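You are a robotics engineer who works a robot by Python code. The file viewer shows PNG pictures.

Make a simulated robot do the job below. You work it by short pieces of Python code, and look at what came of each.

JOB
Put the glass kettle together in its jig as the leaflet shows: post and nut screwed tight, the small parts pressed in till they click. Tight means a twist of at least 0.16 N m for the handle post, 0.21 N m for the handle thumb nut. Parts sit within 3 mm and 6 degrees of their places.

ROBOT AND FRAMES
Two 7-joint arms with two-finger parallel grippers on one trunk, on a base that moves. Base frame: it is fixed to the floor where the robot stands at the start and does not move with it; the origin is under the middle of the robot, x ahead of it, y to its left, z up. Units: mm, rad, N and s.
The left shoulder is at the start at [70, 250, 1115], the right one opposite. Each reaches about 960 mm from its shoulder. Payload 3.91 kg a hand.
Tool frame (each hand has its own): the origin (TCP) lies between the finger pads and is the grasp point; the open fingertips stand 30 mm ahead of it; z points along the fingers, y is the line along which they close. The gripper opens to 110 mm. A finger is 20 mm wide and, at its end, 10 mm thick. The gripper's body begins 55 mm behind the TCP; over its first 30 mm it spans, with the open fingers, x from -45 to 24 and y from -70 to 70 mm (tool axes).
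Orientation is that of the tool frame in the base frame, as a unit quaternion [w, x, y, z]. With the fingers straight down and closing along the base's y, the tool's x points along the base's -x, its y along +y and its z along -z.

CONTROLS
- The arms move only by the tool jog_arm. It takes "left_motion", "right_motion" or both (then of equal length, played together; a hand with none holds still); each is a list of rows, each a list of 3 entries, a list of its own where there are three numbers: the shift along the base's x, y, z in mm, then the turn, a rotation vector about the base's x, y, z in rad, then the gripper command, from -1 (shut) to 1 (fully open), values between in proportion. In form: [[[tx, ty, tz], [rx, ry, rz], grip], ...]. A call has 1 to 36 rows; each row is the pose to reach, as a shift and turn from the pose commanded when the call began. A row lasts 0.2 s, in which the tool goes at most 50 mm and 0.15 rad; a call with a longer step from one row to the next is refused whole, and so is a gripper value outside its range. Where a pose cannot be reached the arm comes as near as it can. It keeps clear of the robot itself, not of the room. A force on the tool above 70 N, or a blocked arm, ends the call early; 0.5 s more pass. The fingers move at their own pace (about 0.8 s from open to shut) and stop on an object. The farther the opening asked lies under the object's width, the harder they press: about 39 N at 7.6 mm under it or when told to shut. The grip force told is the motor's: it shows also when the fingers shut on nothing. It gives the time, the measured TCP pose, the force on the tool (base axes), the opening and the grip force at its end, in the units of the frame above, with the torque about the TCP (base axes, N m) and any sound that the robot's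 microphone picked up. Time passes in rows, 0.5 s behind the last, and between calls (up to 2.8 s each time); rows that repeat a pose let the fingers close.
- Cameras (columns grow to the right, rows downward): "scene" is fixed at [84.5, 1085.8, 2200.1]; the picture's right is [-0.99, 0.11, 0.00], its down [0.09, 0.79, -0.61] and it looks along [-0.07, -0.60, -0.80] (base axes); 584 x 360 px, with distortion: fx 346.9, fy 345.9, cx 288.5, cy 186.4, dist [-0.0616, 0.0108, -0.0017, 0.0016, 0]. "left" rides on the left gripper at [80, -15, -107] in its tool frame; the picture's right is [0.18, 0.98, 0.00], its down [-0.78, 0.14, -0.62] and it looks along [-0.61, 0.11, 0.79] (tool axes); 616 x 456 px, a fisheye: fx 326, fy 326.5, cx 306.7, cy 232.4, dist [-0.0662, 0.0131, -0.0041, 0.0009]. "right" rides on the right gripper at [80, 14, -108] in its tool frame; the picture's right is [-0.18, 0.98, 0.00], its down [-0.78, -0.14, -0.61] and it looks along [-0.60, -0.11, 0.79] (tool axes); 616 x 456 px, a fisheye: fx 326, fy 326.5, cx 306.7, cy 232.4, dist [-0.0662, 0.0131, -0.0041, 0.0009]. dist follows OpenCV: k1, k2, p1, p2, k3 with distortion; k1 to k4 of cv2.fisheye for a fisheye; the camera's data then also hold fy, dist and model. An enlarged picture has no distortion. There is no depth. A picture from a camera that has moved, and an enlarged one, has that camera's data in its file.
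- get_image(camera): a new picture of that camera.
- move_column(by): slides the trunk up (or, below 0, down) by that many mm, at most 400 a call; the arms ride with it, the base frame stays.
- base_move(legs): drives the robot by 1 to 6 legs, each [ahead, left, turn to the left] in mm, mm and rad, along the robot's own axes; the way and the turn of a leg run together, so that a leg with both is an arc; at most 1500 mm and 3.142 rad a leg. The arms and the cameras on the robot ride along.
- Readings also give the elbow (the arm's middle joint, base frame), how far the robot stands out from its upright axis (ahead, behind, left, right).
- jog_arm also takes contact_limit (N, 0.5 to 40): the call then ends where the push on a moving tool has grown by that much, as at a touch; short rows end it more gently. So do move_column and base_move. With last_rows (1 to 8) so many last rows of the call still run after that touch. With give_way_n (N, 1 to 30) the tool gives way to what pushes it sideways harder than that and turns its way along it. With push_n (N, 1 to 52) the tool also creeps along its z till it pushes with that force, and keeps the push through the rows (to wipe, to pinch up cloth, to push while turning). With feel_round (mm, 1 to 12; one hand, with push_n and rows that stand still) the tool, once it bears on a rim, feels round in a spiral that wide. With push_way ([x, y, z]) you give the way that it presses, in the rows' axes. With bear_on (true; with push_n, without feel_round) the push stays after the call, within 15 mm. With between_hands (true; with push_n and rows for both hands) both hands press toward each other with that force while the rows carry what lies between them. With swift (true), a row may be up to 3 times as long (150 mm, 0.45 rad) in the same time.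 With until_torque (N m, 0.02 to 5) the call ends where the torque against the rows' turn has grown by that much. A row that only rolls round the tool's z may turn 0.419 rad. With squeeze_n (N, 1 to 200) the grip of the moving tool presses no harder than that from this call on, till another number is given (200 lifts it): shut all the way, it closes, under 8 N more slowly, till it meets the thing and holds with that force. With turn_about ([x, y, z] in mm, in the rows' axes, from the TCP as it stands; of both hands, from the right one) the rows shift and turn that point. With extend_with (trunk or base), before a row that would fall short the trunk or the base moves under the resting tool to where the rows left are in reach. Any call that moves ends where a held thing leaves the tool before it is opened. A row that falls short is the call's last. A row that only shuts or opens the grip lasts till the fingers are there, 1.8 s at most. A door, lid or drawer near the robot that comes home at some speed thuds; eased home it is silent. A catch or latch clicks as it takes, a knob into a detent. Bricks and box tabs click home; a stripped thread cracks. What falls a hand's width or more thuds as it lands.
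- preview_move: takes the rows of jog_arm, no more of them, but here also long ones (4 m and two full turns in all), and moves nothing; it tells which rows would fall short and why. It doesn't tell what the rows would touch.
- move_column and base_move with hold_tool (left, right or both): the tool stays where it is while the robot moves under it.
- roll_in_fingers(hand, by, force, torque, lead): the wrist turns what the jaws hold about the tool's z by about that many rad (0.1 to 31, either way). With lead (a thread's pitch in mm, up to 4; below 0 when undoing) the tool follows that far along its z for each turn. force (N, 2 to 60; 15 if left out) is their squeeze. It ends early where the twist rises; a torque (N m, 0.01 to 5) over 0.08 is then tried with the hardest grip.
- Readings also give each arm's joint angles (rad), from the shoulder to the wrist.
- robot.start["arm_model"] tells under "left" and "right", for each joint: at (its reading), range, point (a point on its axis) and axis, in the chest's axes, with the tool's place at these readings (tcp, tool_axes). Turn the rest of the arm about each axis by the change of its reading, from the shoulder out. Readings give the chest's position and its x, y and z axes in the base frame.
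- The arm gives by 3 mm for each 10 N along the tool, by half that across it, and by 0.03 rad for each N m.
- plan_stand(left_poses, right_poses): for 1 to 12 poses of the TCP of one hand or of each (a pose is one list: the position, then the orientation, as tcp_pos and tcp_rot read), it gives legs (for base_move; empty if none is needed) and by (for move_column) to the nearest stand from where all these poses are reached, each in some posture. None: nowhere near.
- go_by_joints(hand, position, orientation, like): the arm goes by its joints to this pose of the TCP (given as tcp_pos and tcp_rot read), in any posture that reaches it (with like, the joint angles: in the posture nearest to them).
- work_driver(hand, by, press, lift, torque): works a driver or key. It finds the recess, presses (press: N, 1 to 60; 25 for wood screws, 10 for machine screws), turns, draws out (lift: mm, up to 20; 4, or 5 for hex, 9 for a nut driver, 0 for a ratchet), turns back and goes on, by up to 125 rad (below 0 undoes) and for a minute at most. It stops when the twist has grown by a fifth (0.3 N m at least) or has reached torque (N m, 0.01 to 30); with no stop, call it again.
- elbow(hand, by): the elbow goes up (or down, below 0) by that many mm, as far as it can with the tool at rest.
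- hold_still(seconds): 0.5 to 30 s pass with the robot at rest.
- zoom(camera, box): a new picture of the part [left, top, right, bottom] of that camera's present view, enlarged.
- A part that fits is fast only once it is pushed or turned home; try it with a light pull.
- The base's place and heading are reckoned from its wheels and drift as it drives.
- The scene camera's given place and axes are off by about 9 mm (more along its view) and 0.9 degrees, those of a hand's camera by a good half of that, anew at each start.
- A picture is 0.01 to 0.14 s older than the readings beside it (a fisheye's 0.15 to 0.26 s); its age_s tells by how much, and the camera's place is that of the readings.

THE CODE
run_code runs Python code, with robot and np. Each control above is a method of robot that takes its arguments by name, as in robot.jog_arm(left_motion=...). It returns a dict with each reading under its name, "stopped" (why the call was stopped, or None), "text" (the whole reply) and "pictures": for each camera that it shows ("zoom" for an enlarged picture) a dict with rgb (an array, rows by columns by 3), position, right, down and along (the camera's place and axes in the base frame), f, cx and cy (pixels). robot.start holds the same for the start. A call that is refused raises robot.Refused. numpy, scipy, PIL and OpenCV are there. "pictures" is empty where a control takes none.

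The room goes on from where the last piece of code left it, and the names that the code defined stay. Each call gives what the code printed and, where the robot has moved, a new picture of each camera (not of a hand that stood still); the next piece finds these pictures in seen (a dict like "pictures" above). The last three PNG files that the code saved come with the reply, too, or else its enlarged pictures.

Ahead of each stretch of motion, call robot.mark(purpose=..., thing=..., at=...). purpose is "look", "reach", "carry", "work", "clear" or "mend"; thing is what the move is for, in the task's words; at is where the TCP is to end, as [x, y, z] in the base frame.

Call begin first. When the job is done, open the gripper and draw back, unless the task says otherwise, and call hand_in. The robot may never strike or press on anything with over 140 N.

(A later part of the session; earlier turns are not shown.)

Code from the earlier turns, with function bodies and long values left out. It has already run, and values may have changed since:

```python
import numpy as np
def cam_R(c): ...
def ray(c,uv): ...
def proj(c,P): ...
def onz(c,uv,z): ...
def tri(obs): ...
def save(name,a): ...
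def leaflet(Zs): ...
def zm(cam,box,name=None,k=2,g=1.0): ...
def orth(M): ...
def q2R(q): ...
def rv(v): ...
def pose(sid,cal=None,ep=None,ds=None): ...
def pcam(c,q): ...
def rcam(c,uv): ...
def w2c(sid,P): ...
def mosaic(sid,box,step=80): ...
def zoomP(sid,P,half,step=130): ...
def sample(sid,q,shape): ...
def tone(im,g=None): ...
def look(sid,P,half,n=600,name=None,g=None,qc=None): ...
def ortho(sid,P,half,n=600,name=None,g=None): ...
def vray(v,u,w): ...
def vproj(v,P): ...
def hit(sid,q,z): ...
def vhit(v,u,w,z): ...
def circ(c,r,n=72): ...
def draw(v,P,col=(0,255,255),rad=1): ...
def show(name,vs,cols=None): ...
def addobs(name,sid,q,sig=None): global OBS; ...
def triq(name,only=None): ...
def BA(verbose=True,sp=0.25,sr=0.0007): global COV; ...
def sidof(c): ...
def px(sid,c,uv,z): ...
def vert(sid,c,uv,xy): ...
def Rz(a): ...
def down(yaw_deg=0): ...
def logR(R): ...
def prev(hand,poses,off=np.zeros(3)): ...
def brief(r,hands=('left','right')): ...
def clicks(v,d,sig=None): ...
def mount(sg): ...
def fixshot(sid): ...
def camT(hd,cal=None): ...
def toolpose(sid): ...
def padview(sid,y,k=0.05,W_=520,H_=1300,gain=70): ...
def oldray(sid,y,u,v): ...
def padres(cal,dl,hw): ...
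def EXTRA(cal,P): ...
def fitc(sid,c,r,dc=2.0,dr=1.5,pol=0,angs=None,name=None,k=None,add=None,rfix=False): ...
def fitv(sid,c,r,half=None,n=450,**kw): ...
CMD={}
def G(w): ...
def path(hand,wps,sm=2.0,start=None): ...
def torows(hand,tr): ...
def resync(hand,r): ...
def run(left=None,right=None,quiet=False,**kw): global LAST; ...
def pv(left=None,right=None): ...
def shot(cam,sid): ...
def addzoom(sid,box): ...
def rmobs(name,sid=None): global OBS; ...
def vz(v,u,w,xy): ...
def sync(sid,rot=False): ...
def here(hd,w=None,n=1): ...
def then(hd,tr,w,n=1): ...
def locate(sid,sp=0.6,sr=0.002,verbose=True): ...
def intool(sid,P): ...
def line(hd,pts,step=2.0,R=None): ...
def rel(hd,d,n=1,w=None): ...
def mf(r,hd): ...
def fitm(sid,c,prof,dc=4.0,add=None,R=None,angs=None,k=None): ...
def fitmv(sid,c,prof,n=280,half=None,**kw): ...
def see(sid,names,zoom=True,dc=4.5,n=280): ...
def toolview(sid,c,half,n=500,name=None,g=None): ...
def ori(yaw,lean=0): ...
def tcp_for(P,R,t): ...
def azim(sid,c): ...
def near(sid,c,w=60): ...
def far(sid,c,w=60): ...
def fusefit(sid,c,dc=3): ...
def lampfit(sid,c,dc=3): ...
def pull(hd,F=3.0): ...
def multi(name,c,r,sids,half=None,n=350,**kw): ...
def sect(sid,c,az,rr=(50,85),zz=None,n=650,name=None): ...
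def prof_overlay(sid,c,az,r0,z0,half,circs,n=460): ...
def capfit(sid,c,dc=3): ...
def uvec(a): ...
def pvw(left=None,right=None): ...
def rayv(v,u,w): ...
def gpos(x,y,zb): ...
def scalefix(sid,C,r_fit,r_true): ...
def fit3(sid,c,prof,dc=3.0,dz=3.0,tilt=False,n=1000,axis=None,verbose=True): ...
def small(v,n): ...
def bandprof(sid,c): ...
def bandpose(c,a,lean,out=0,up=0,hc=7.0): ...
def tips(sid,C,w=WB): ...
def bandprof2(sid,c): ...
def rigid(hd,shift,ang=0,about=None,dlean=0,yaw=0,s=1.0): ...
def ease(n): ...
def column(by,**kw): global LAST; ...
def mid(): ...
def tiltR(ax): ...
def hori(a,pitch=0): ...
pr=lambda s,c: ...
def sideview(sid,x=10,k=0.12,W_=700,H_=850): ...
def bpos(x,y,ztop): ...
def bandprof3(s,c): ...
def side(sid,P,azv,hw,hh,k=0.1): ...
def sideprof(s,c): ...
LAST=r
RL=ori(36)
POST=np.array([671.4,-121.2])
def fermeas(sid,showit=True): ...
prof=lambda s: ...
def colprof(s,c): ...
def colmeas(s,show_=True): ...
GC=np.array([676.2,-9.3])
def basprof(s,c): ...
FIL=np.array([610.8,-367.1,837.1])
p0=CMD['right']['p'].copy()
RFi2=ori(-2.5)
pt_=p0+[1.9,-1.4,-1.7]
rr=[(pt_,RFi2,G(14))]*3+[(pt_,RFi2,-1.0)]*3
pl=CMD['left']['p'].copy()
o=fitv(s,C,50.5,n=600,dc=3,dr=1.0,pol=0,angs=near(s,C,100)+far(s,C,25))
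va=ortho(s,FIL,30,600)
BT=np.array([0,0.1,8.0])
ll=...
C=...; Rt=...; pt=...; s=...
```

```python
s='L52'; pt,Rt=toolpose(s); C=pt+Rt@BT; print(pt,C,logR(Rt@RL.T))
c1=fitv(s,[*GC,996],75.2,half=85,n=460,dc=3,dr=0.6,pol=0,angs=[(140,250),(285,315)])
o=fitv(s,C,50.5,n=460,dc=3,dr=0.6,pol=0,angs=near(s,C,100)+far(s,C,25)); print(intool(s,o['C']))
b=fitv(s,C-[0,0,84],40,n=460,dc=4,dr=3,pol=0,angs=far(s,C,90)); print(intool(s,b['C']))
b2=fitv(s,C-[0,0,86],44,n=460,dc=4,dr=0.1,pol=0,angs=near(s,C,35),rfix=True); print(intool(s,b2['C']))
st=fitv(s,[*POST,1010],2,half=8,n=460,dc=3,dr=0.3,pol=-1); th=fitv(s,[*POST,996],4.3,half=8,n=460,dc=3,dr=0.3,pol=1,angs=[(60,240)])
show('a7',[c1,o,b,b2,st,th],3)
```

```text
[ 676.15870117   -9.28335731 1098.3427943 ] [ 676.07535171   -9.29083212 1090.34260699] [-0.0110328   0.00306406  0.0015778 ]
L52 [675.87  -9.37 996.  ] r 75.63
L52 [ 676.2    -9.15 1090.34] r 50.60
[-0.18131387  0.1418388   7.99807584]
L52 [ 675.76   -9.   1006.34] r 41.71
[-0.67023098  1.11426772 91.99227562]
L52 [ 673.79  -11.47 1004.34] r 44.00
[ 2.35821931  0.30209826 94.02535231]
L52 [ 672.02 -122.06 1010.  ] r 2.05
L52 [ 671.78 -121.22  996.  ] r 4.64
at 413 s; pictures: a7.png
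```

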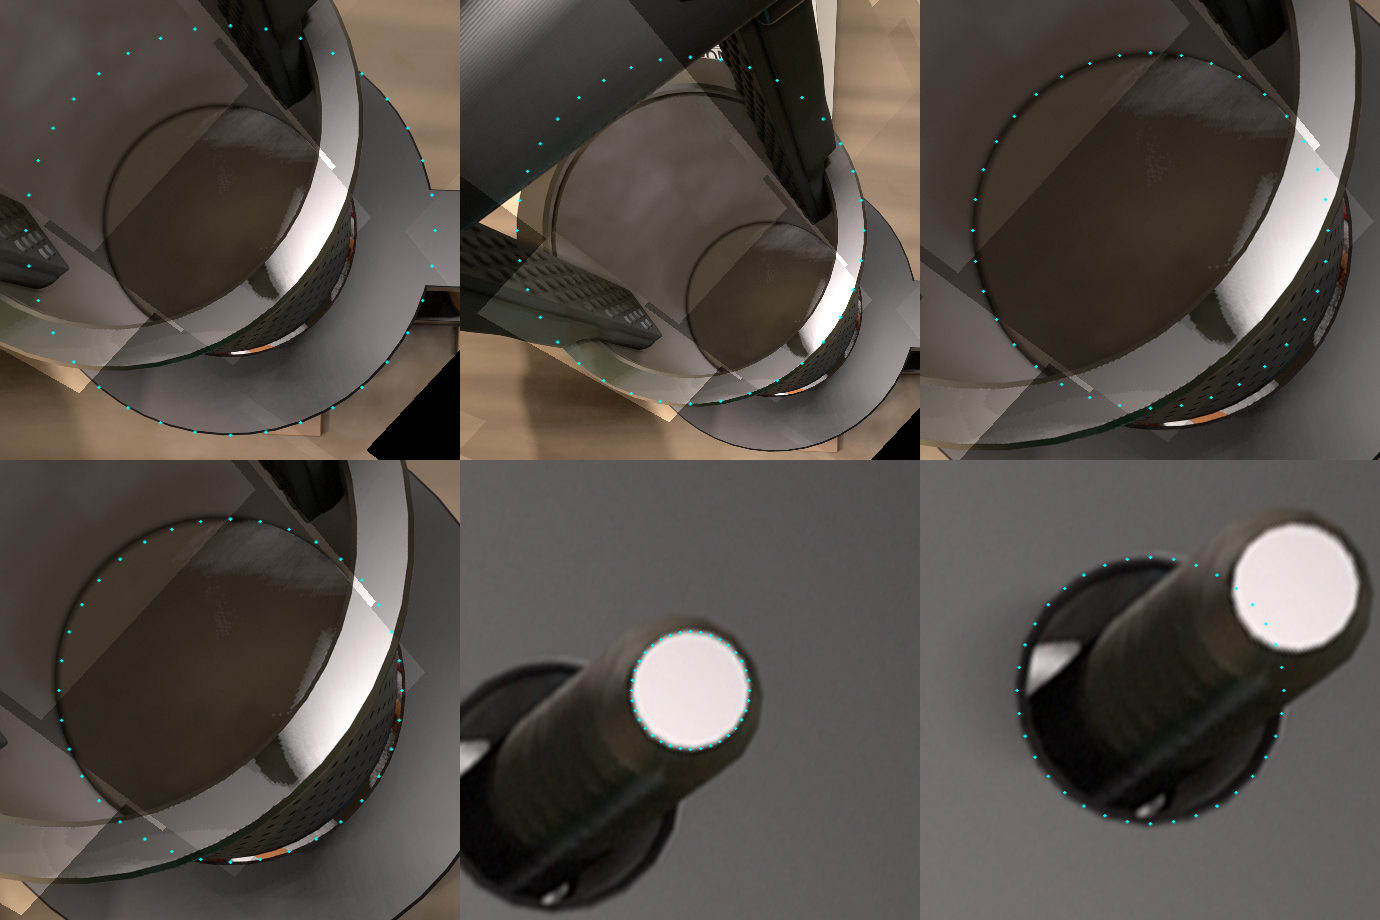

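```python
p0=CMD['left']['p'].copy(); d=np.array([0,-0.1,0])
ll=line('left',[p0+d+[0,0,-85]],4.8); ll+=[(p0+d+[0,0,-z],CMD['left']['R'],CMD['left']['g']) for z in(88,90,91.5,93,94)]
r=run(left=ll,contact_limit=5)
s='L53'; shot('left',s); pt,Rt=toolpose(s); C=pt+Rt@BT; print(C); zoomP(s,[*GC,996],80)
c1=fitv(s,[*GC,996],75.4,half=85,n=700,dc=3,dr=0.8,pol=0,angs=[(120,250),(285,315)])
o=fitv(s,C,50.5,n=700,dc=3,dr=0.6,pol=0,angs=near(s,C,100)+far(s,C,25)); print(intool(s,o['C']))
show('a7',[c1,o])
```

```text
left rows 23 meas-cmd [ 0.4 -0.1  1.8] [-0.0152  0.0014  0.    ]
t=420.1 stopped=None
 left p=[ 676.6   -9.5 1006.8] F=[0.  0.1 3.9] M=[-0.21 -0.04 -0.02] w=63.2 gf=0.1
  >> left joints allow a turn about the tool's z of: [1.92, -4.014]
[676.14385936  -9.43793765 998.88549277]
L53 [676.1   -9.25 996.  ] r 75.94
L53 [676.29  -9.33 998.89] r 50.59
[-0.18194876  0.09491238  7.99812128]
at 426 s; pictures: scene, left, a7.png
```

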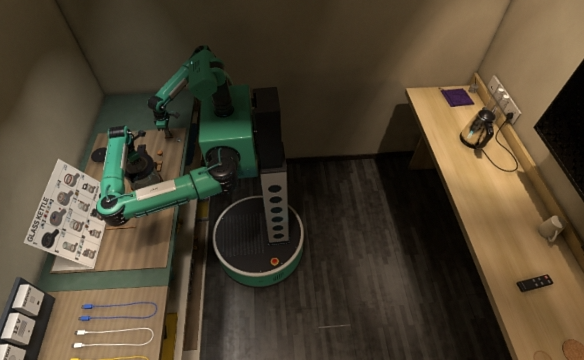

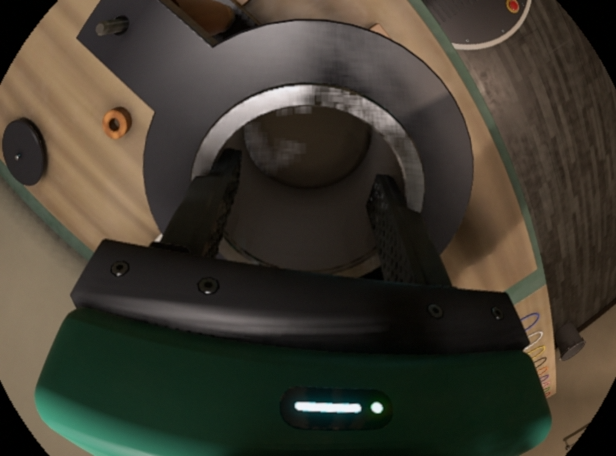

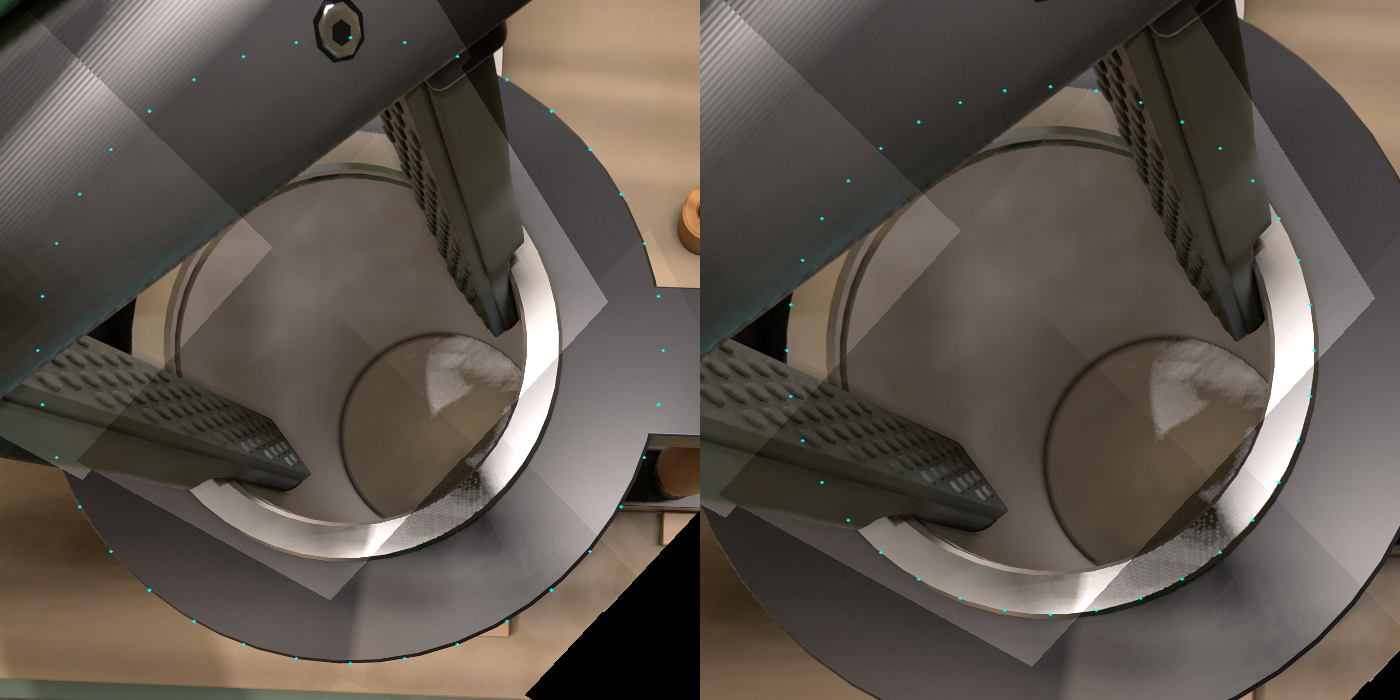

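```python
robot.mark(purpose="clear",thing="steel basket",at=[560,270,1090])
pl=CMD['left']['p'].copy()
r=run(left=[(pl+[0,0,1.0],CMD['left']['R'],G(46))])
pl=CMD['left']['p'].copy()
ll=path('left',[(pl+[0,0,66],None,46,18),([560,270,1090],None,60,45)])
print(sync('R68'))
p0=CMD['right']['p'].copy(); RS=ori(-2.3); SLOT=np.array([678.6,52.7])
rr=path('right',[(p0+[0,0,22],None,None,7),([618,-290,1045],RS,None,32),([655,-60,1085],RS,None,36),([676,44,1074],RS,None,28),([*SLOT,1062],RS,None,9)],sm=2.5)
N=max(len(ll),len(rr)); print([int(np.linalg.norm((ll[min(i,len(ll)-1)][0]-rr[min(i,len(rr)-1)][0])[:2])) for i in range(N)])
robot.mark(purpose="carry",thing="green filter",at=[*SLOT,1062])
if pv(left=ll,right=rr):
    r=run(left=ll,right=rr); print(r['right_joint angles'],r['right_elbow'],r['chest position'])
    s='R69'; shot('right',s); zoomP(s,[*SLOT,1015],35); zoomP(s,[*GC,996],80); zoomP(s,[*POST,1005],15)
    show('a7',[ortho(s,[*SLOT,1008.5],35,700,g=1.4),look(s,[*GC,996],110,700)])
```

```text
left rows 1 meas-cmd [0.6 0.4 0.2] [-0.0069  0.002   0.    ]
t=427.2 stopped=None
 left p=[ 676.8   -9.  1006.2] F=[-0.4  0.2 -0.1] M=[-0.01 -0.01  0.01] w=46.1 gf=0.0
  >> left joints allow a turn about the tool's z of: [1.92, -4.014]
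[-0.93  0.21  1.07]
[363, 363, 363, 362, 366, 384, 409, 435, 461, 485, 501, 499, 476, 443, 410, 378, 348, 322, 298, 276, 259, 250, 248, 247]
preview 24 rows: every row is in reach
left rows 24 meas-cmd [-0.2 -0.4  1.4] [-0.0108  0.0007 -0.0019]
right rows 24 meas-cmd [ 2.9 -1.  -0.2] [-0.0021 -0.004  -0.0019]
t=433.0 stopped=None
 left p=[ 559.8  269.6 1091.4] F=[ 0.5 -0.3 -0.2] M=[-0.02 -0.01 -0.01] w=59.2 gf=0.2
 right p=[ 681.5   51.7 1061.8] F=[-0.8 -0.2 -0.1] M=[ 0.    0.02 -0.01] w=3.6 gf=39.2
  >> left joints allow a turn about the tool's z of: [1.745, -4.189] | right joints allow a turn about the tool's z of: [5.236, -1.396]
[1.644, 0.209, -1.459, 1.723, -1.491, 1.686, -1.581] [636.8, -314.8, 1207.2] [177.6, 1.3, 1178.3]
at 433 s; pictures: scene, right, left, a7.png
```

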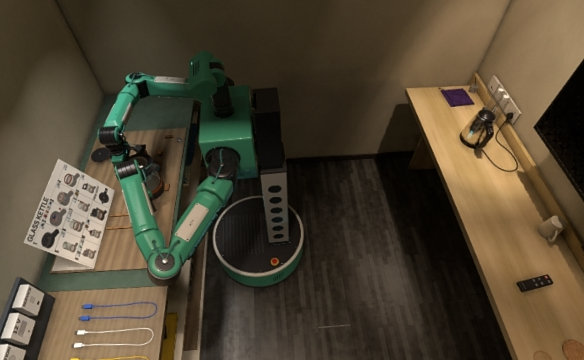

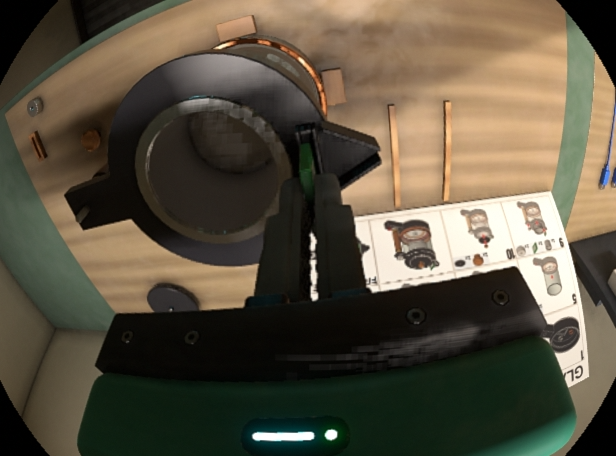

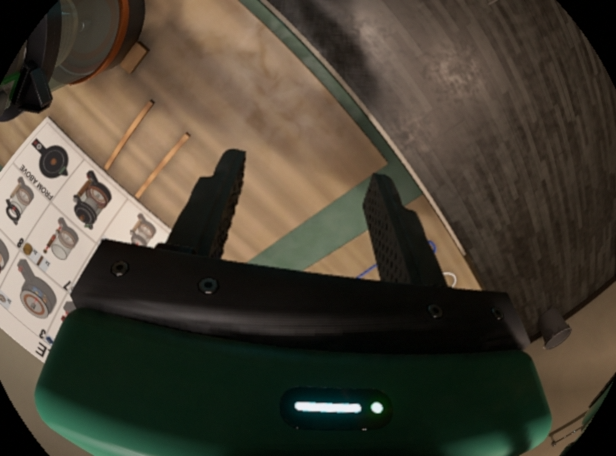

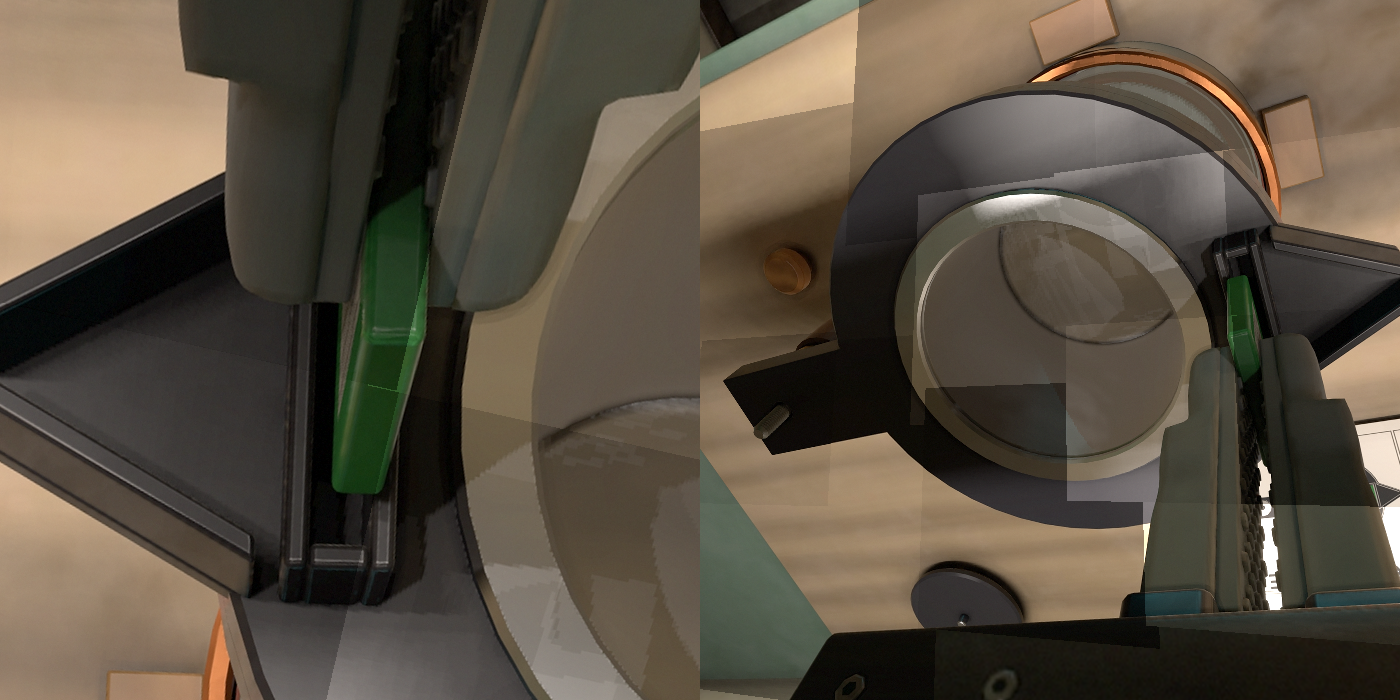

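```python
s='R69'; pt,Rt=toolpose(s); print(pt,logR(Rt@RS.T))
va=ortho(s,[*SLOT,1008.5],35,700,g=1.4)
def rayplane(s,q,xt):
    p,R=pose(s); d=R@q; pt,Rt=toolpose(s); p_=(p-pt)@Rt; d_=d@Rt; t=(xt-p_[0])/d_[0]; return p_+d_*t
for nm,uv in(('bottom',(355.5,493)),('top',(392,336))):
    q=rayplane(s,vray(va,*uv),17.8); print(nm,q.round(2),(pt+Rt@q).round(2))
c1=fitv(s,[*GC,996],75.6,half=85,n=460,dc=4,dr=1.2,pol=0,angs=[(120,250),(290,400)])
o=fitv(s,[*GC,999],50.5,n=460,dc=4,dr=1.0,pol=0,angs=[(100,400)])
Cc=scalefix(s,o['C'],o['r'],50.55); print(Cc, scalefix(s,c1['C'],c1['r'],75.6))
print('slot near end',vhit(va,339.5,545,Cc[2]+9.5))
show('a7',[c1,o])
# slot size from earlier views
vb=ortho('R62',[825.7,-245.8,841.4],28,700,g=1.5); vc=ortho('R47',[825.9,-246.4,840.9],28,700,g=1.5)
show('a8',[vb,vc])
```

```text
[ 680.63247822   51.8823146  1061.55709367] [-0.00059802 -0.00381526  0.00034621]
bottom [17.8  -0.09 49.81] [ 663.03   52.47 1011.67]
top [17.8   0.13 18.82] [ 662.92   52.71 1042.67]
R69 [675.82  -9.59 996.  ] r 74.98
R69 [675.64 -10.15 999.  ] r 50.15
[676.22450486 -10.77114181 997.68003183] [676.44006531 -10.23199112 994.59544006]
slot near end [ 659.58281663   53.6317405  1007.18003183]
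at 433 s; pictures: a7.png, a8.png
```

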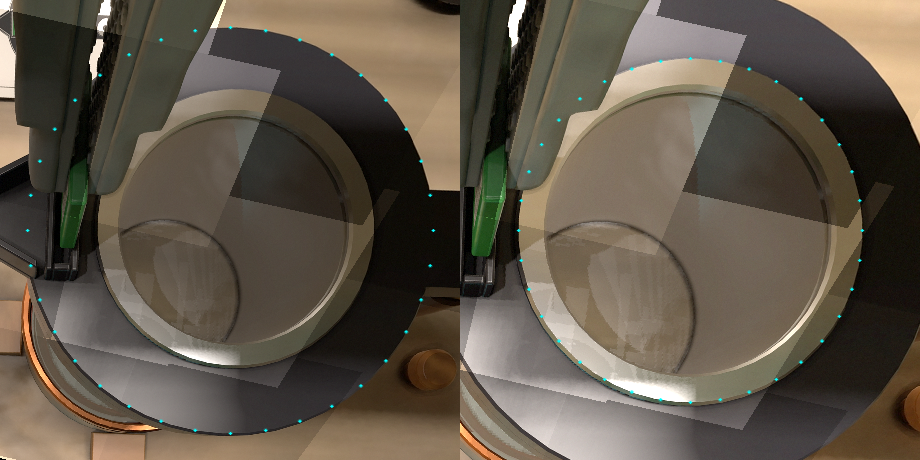

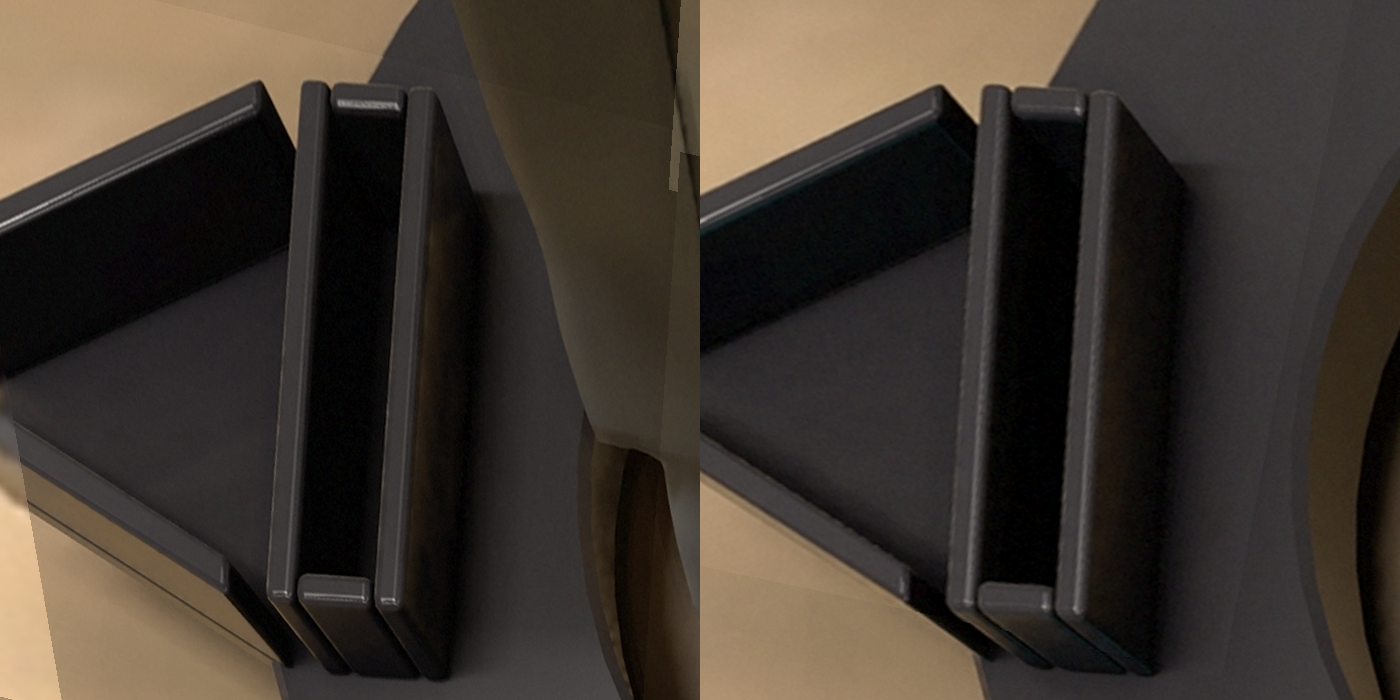

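```python
p0=CMD['right']['p'].copy()
r=run(right=line('right',[p0+[-2.1,1.0,-3.2]],1.5))
s='R70'; shot('right',s); zoomP(s,[*SLOT,1015],30); zoomP(s,[*GC,996],80); pt,Rt=toolpose(s); print(pt,logR(Rt@RS.T))
o=fitv(s,[*GC,999],50.5,n=700,dc=4,dr=1.0,pol=0,angs=[(100,400)]); Cc=scalefix(s,o['C'],o['r'],50.55); print(Cc)
va=ortho(s,[665,53,Cc[2]+9.5],14,700,g=1.5)
P=pt+Rt@[18.2,0,48.8]; print(P); draw(va,[[P[0],P[1]+dy,Cc[2]+9.5] for dy in(-2.4,0,2.4)],rad=3); draw(va,[P+[0,dy,0] for dy in(-2.4,2.4)],col=(255,0,255),rad=3)
show('a7',[va,o])
```

```text
right rows 3 meas-cmd [ 1.3 -0.8 -0.8] [-0.0021 -0.004  -0.0019]
t=434.0 stopped=None
 right p=[ 677.8   52.9 1058. ] F=[ 0.7  0.6 -0.4] M=[-0.01  0.   -0.01] w=3.6 gf=38.8
  >> right joints allow a turn about the tool's z of: [4.538, -1.396]
[ 677.25888286   52.58214853 1058.28515431] [-0.00341827 -0.00388563  0.00288461]
R70 [674.46  -9.99 999.  ] r 50.17
[675.02932953 -10.57423079 997.78797704]
[ 659.26151384   53.09342489 1009.41273566]
at 434 s; pictures: scene, right, a7.png
```

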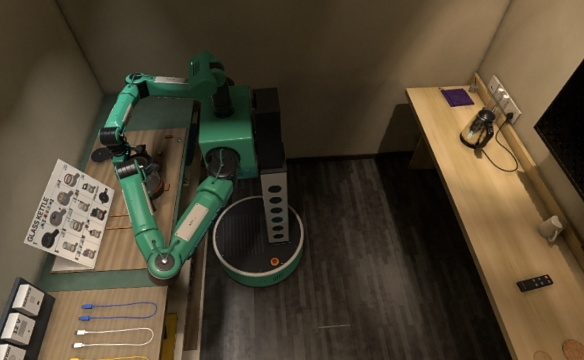

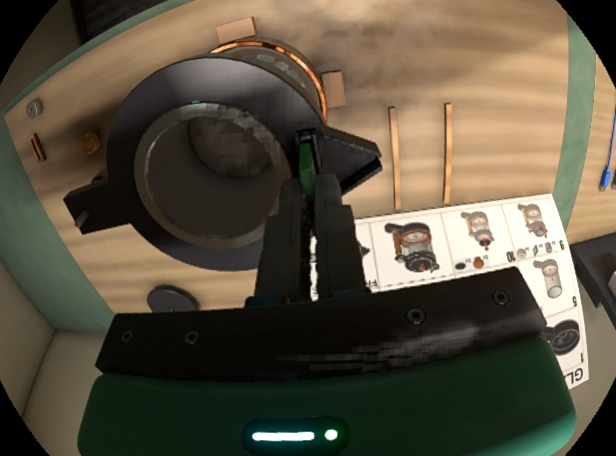

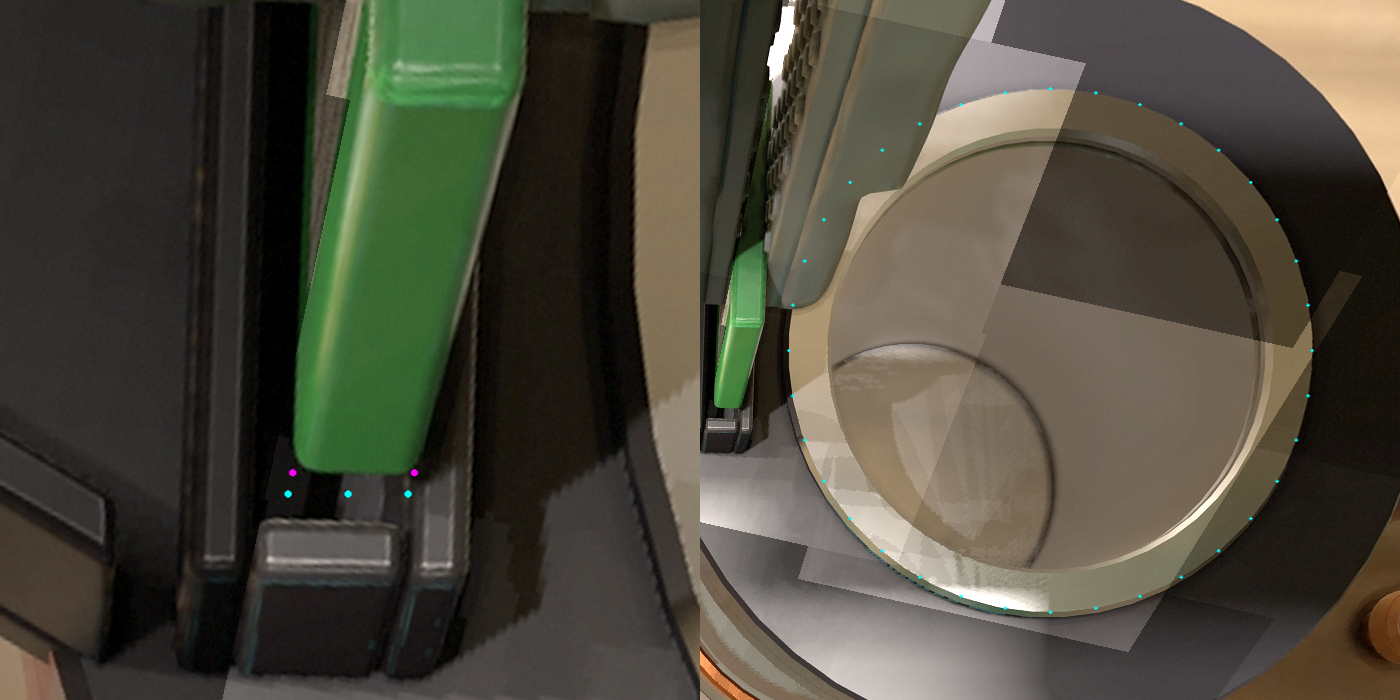

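```python
robot.mark(purpose="work",thing="green filter",at=[677,53.4,1043])
p0=CMD['right']['p'].copy(); d=np.array([-0.2,0.8,0])
rr=[(p0+d,RS,-1.0)]*2+[(p0+d-[0,0,z],RS,-1.0) for z in np.arange(1.3,19,1.3)]
r=run(right=rr,contact_limit=8)
s='R71'; shot('right',s); zoomP(s,[*SLOT,1015],30); pt,Rt=toolpose(s); print(pt,logR(Rt@RS.T))
va=ortho(s,[665,53,Cc[2]+9.5],14,700,g=1.5)
show('a7',[va,look(s,[*SLOT,1015],35,700,g=1.3)])
```

```text
right rows 16 meas-cmd [ 2.8 -1.   4.3] [-0.0002 -0.008   0.0001]
t=438.1 stopped=stopped in row 16 (right hand): the force on the tool changed by as much as was asked; the commanded pose now lies on the row's line, as far along as the tool got
 right p=[ 679.1   53.5 1044.9] F=[1.1 0.7 0.3] M=[ 0.02 -0.02 -0.01] w=3.6 gf=39.2
  >> right joints allow a turn about the tool's z of: [4.538, -1.396] | stopped in row 16 (right hand): the force on the tool changed by as much as was asked; the commanded pose now lies on the row's line, as far along as the tool got
[ 677.79398721   54.02934754 1044.14093855] [ 0.00086071 -0.00748517  0.00207206]
at 438 s; pictures: scene, right, a7.png
```

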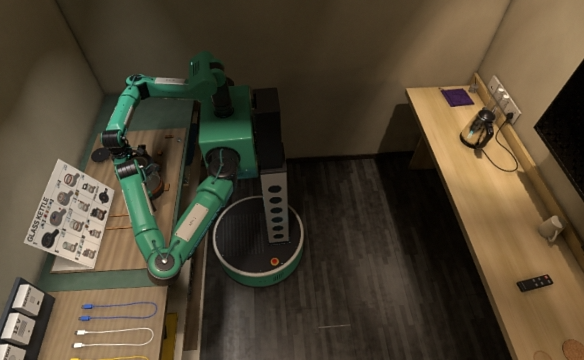

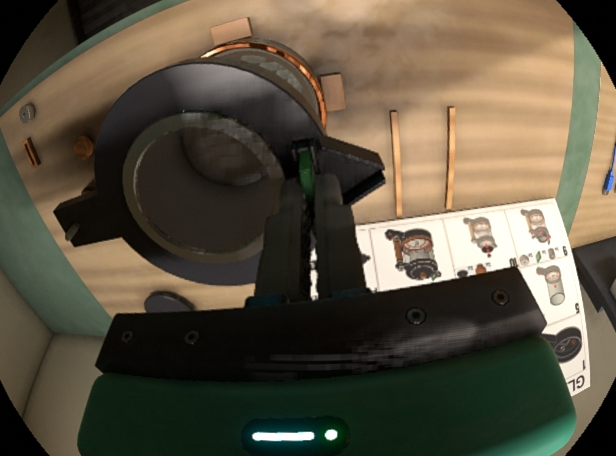

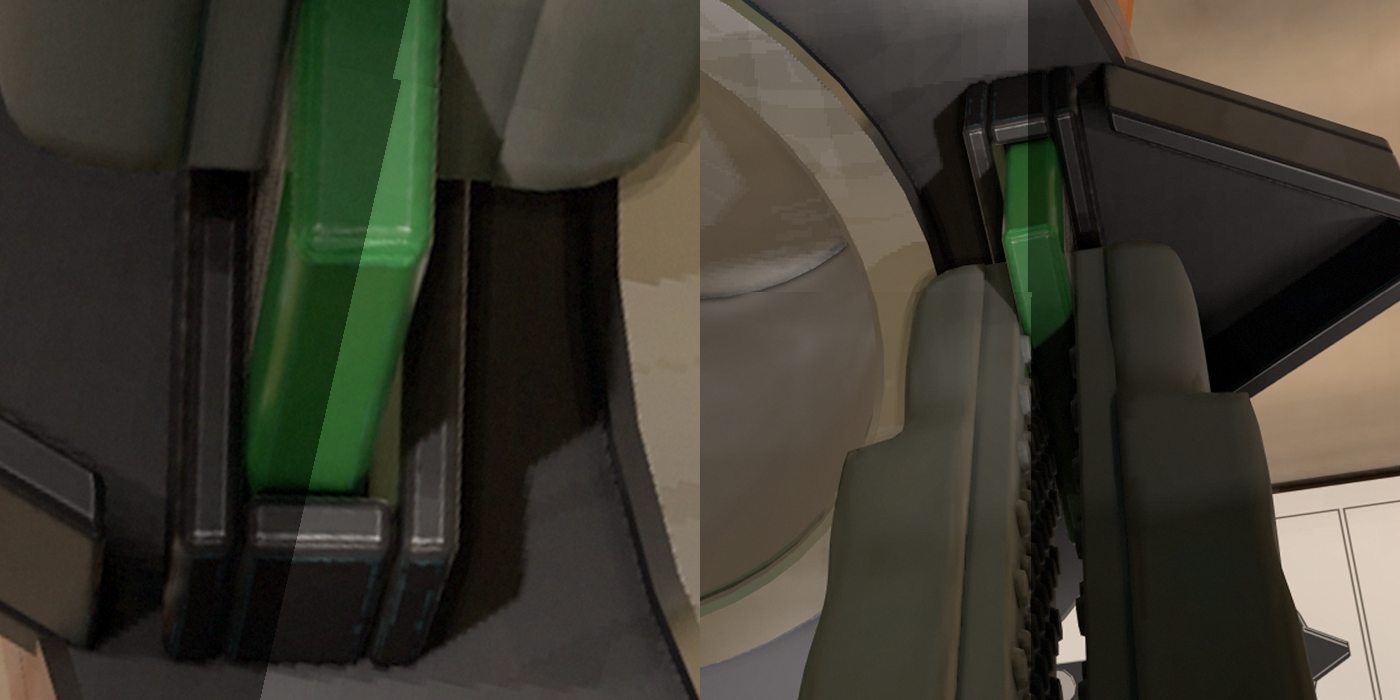

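```python
print([l for l in LAST['text'].split('\n') if 'heard' in l])
p0=CMD['right']['p'].copy(); R0=CMD['right']['R']
rr=[(p0-[0,0,z],R0,-1.0) for z in (1,2,3,4,5,5.5,5.5,5.5)]
r=run(right=rr,contact_limit=18); print(mf(r,'right'))
s='R72'; shot('right',s); zoomP(s,[*SLOT,1015],30); pt,Rt=toolpose(s); print(pt,logR(Rt@RS.T))
show('a7',[look('R71',[*SLOT,1015],35,700,g=1.3),look(s,[*SLOT,1015],35,700,g=1.3)])
```

```text
[]
right rows 8 meas-cmd [0.1 0.  5.1] [-0.    -0.002 -0.   ]
t=439.8 stopped=None
 right p=[ 679.2   53.5 1044.5] F=[ 1.3 -0.3 13.4] M=[-0.02 -0.18  0.02] w=3.6 gf=39.0
  >> right joints allow a turn about the tool's z of: [4.538, -1.396]
[1.39, -0.69, 13.99]
[ 677.91248962   53.99954993 1043.73911497] [ 0.00166801 -0.00886384  0.0014943 ]
at 440 s; pictures: scene, a7.png
```

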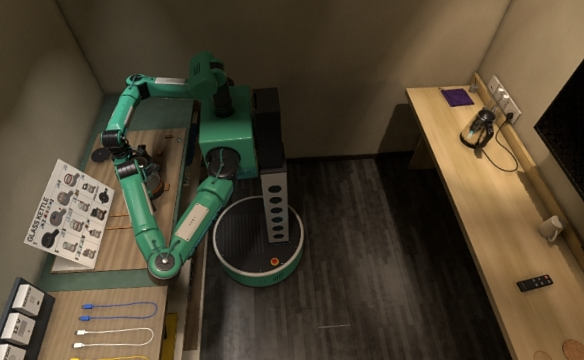

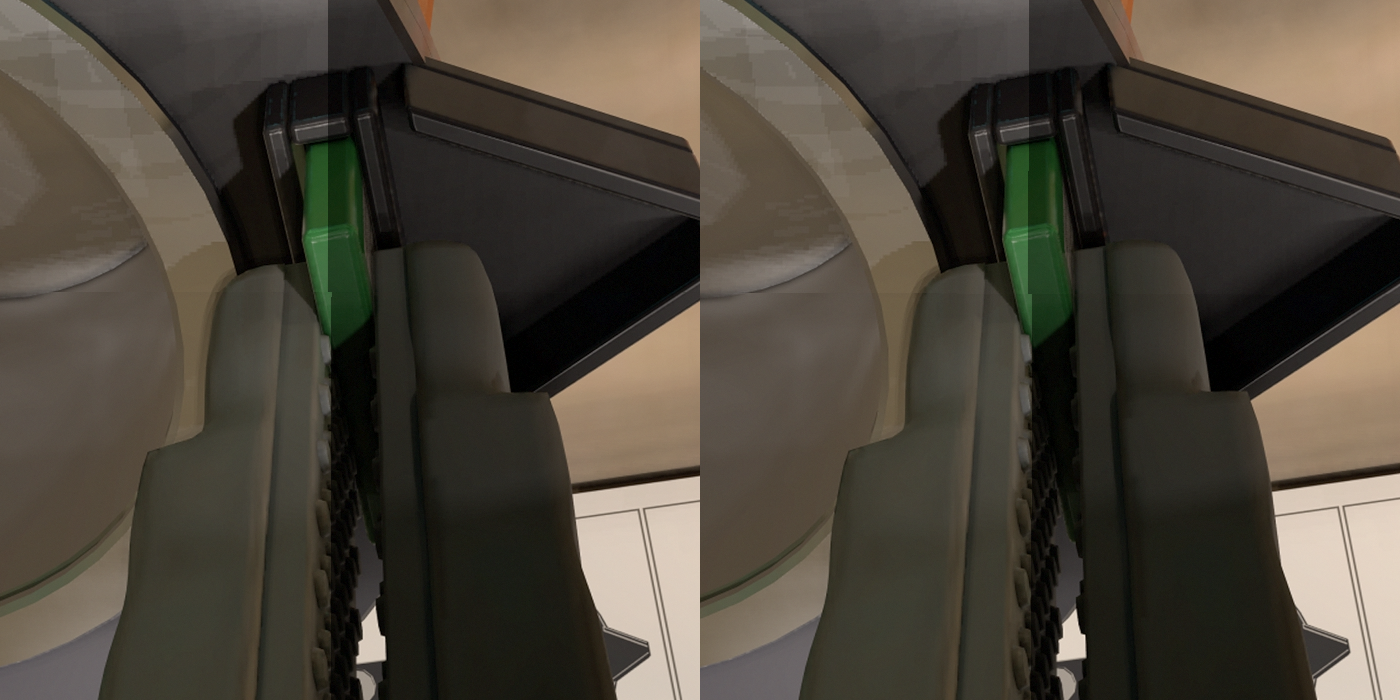

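```python
p0=CMD['right']['p'].copy(); R0=CMD['right']['R']
rr=[(p0+[0,0,z],R0,-1.0) for z in (3,5.5,7,8,8,8,8)]
r=run(right=rr); print(mf(r,'right'))
s='R73'; shot('right',s); zoomP(s,[*SLOT,1015],30); pt,Rt=toolpose(s); print(pt,logR(Rt@RS.T))
q=w2c('R72',[*SLOT,1015])[0]
show('a7',[look('R72',None,35,700,g=1.3,qc=q),look(s,None,35,700,g=1.3,qc=q)])
```

```text
right rows 7 meas-cmd [-0.6 -1.8 -0.7] [ 0.0001  0.006  -0.002 ]
t=441.3 stopped=None
 right p=[ 678.5   51.7 1046.7] F=[ 0.6 -0.1 -0.6] M=[-0.02  0.    0.  ] w=3.6 gf=39.1
  >> right joints allow a turn about the tool's z of: [4.538, -1.396]
[0.08, 0.45, -0.15]
[ 677.65455432   52.36653853 1046.01109682] [-0.00106939 -0.00004069  0.00310785]
at 441 s; pictures: scene, a7.png
```

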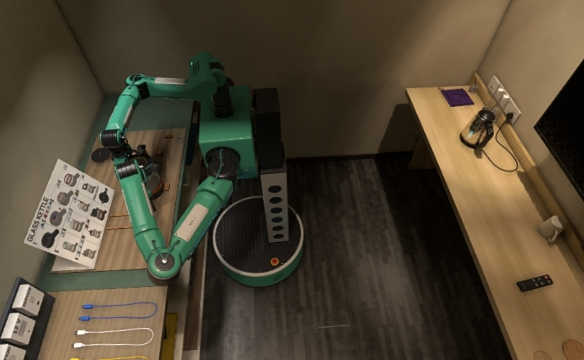

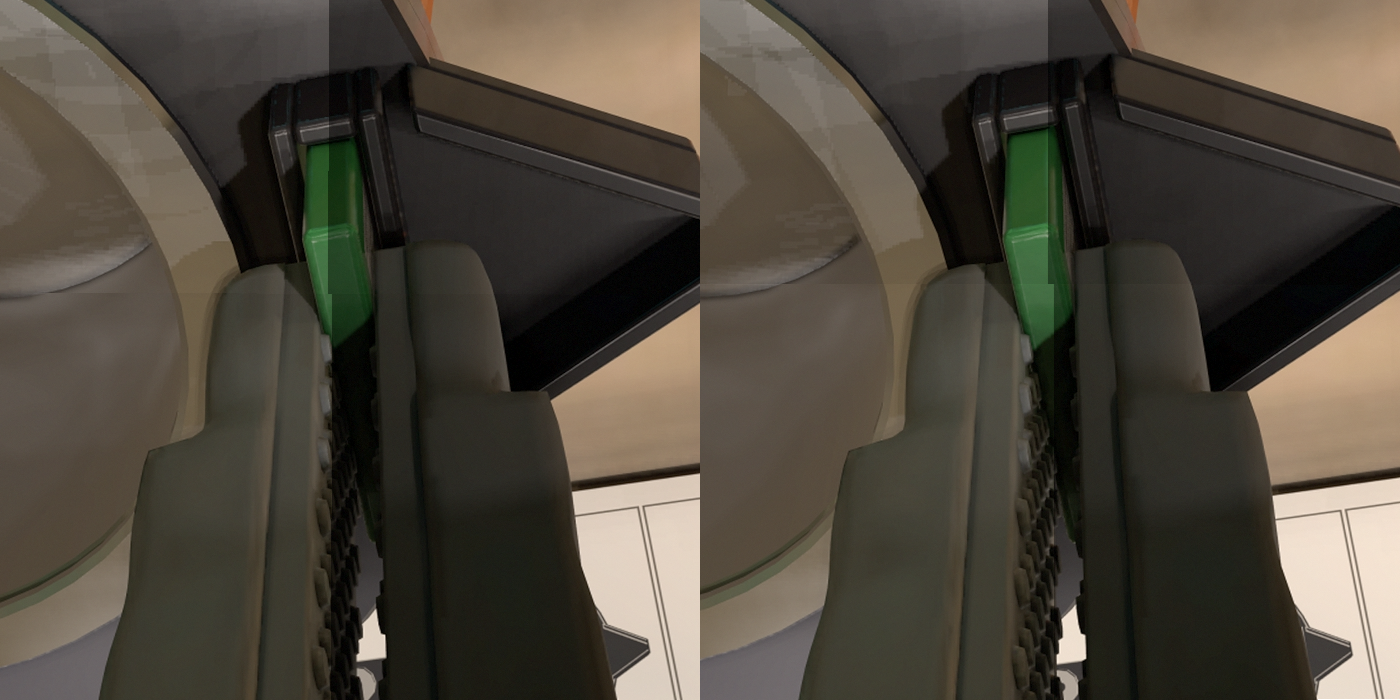

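```python
robot.mark(purpose="work",thing="green filter",at=[677.6,52.4,1060])
p0=CMD['right']['p'].copy(); R0=CMD['right']['R']
r=run(right=[(p0+[0,0,z],R0,-1.0) for z in (3,7,11,14,14)])
def filmeas(s):
    shot('right',s); zoomP(s,[*SLOT,1015],30); zoomP(s,[*GC,996],80); pt,Rt=toolpose(s); print(pt,logR(Rt@RS.T))
    o=fitv(s,[*GC,999],50.5,n=700,dc=4,dr=1.0,pol=0,angs=[(100,400)]); Cc=scalefix(s,o['C'],o['r'],50.55); print(Cc)
    va=ortho(s,[665,53,Cc[2]+9.5],14,700,g=1.5)
    P=pt+Rt@[18.2,-0.1,48.8]; print(P); draw(va,[[P[0],P[1]+dy,Cc[2]+9.5] for dy in(-2.4,0,2.4)],rad=3); draw(va,[P+[0,dy,0] for dy in(-2.4,2.4)],col=(255,0,255),rad=3)
    show('a7',[va,o]); return Cc,P
Cc,P=filmeas('R74')
```

```text
right rows 5 meas-cmd [-0.2 -0.4 -1.1] [ 0.0001  0.006  -0.002 ]
t=442.5 stopped=None
 right p=[ 678.9   53.1 1060.3] F=[-0.4  0.5 -0.4] M=[ 0.01 -0.03 -0.01] w=3.6 gf=38.8
  >> right joints allow a turn about the tool's z of: [4.538, -1.396]
[ 677.94334444   53.02656712 1059.53815503] [ 0.0003102  -0.00103009  0.00149351]
R74 [675.01  -9.86 999.  ] r 50.89
[ 674.51248673   -9.34154122 1000.08573618]
[ 659.80333845   53.64505791 1010.71963752]
at 443 s; pictures: scene, right, a7.png
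```

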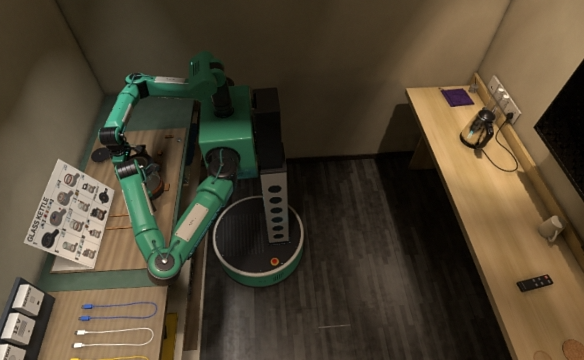

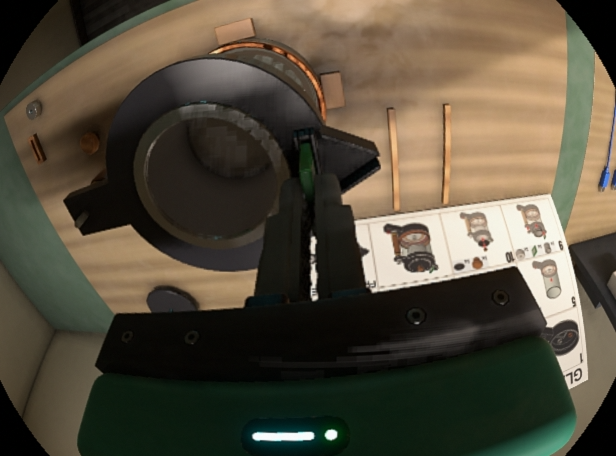

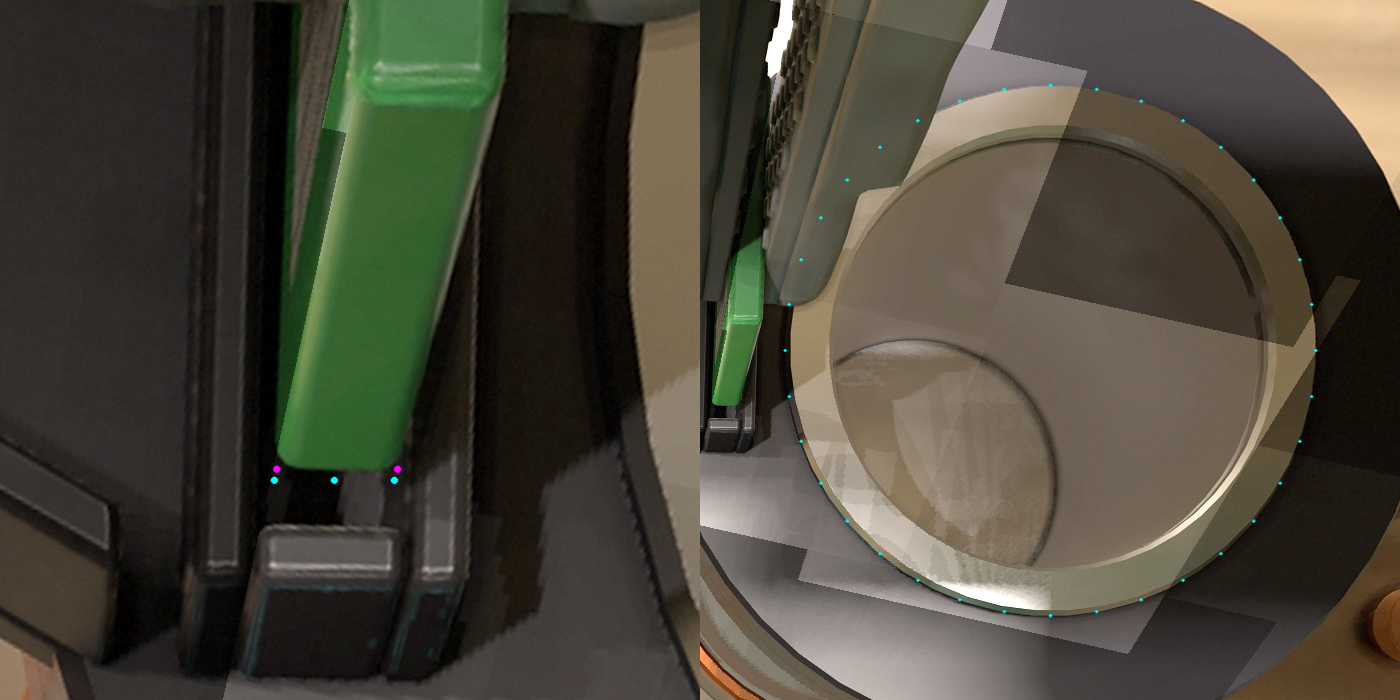

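```python
p0=CMD['right']['p'].copy(); R0=CMD['right']['R']; d=np.array([-0.3,-0.1,0])
rr=[(p0+d-[0,0,z],R0,-1.0) for z in (1,2.5,4,6,8,10,12,14,15.5)]
r=run(right=rr,contact_limit=6)
if not r['stopped']:
    rr=[(p0+d-[0,0,z],R0,-1.0) for z in (16.5,18,19.5,21,22.5,24,25,25,25)]
    r=run(right=rr,contact_limit=27); print(mf(r,'right'))
s='R75'; shot('right',s); zoomP(s,[*SLOT,1015],30); pt,Rt=toolpose(s); print(pt,logR(Rt@RS.T))
show('a7',[look('R72',None,35,700,g=1.3,qc=q),look(s,None,35,700,g=1.3,qc=q)])
```

```text
right rows 9 meas-cmd [ 0.7 -0.2 -1.2] [-0.0019  0.006  -0.002 ]
t=444.6 stopped=None
 right p=[ 679.5   53.2 1044.7] F=[0.2 0.2 0.3] M=[0.02 0.   0.02] w=3.6 gf=39.3
  >> right joints allow a turn about the tool's z of: [4.538, -1.396]
right rows 9 meas-cmd [-0.3 -0.7  7.6] [ 0.004  -0.0001  0.002 ]
t=446.6 stopped=None
 right p=[ 678.5   52.7 1044. ] F=[ 1.3  0.8 19.2] M=[ 0.   -0.12  0.01] w=3.6 gf=39.0
  >> right joints allow a turn about the tool's z of: [4.538, -1.396]
[0.86, 0.73, 19.69]
[ 677.29911186   52.8864802  1043.11486872] [ 0.00402614 -0.00877485  0.00050861]
at 447 s; pictures: scene, right, a7.png
```

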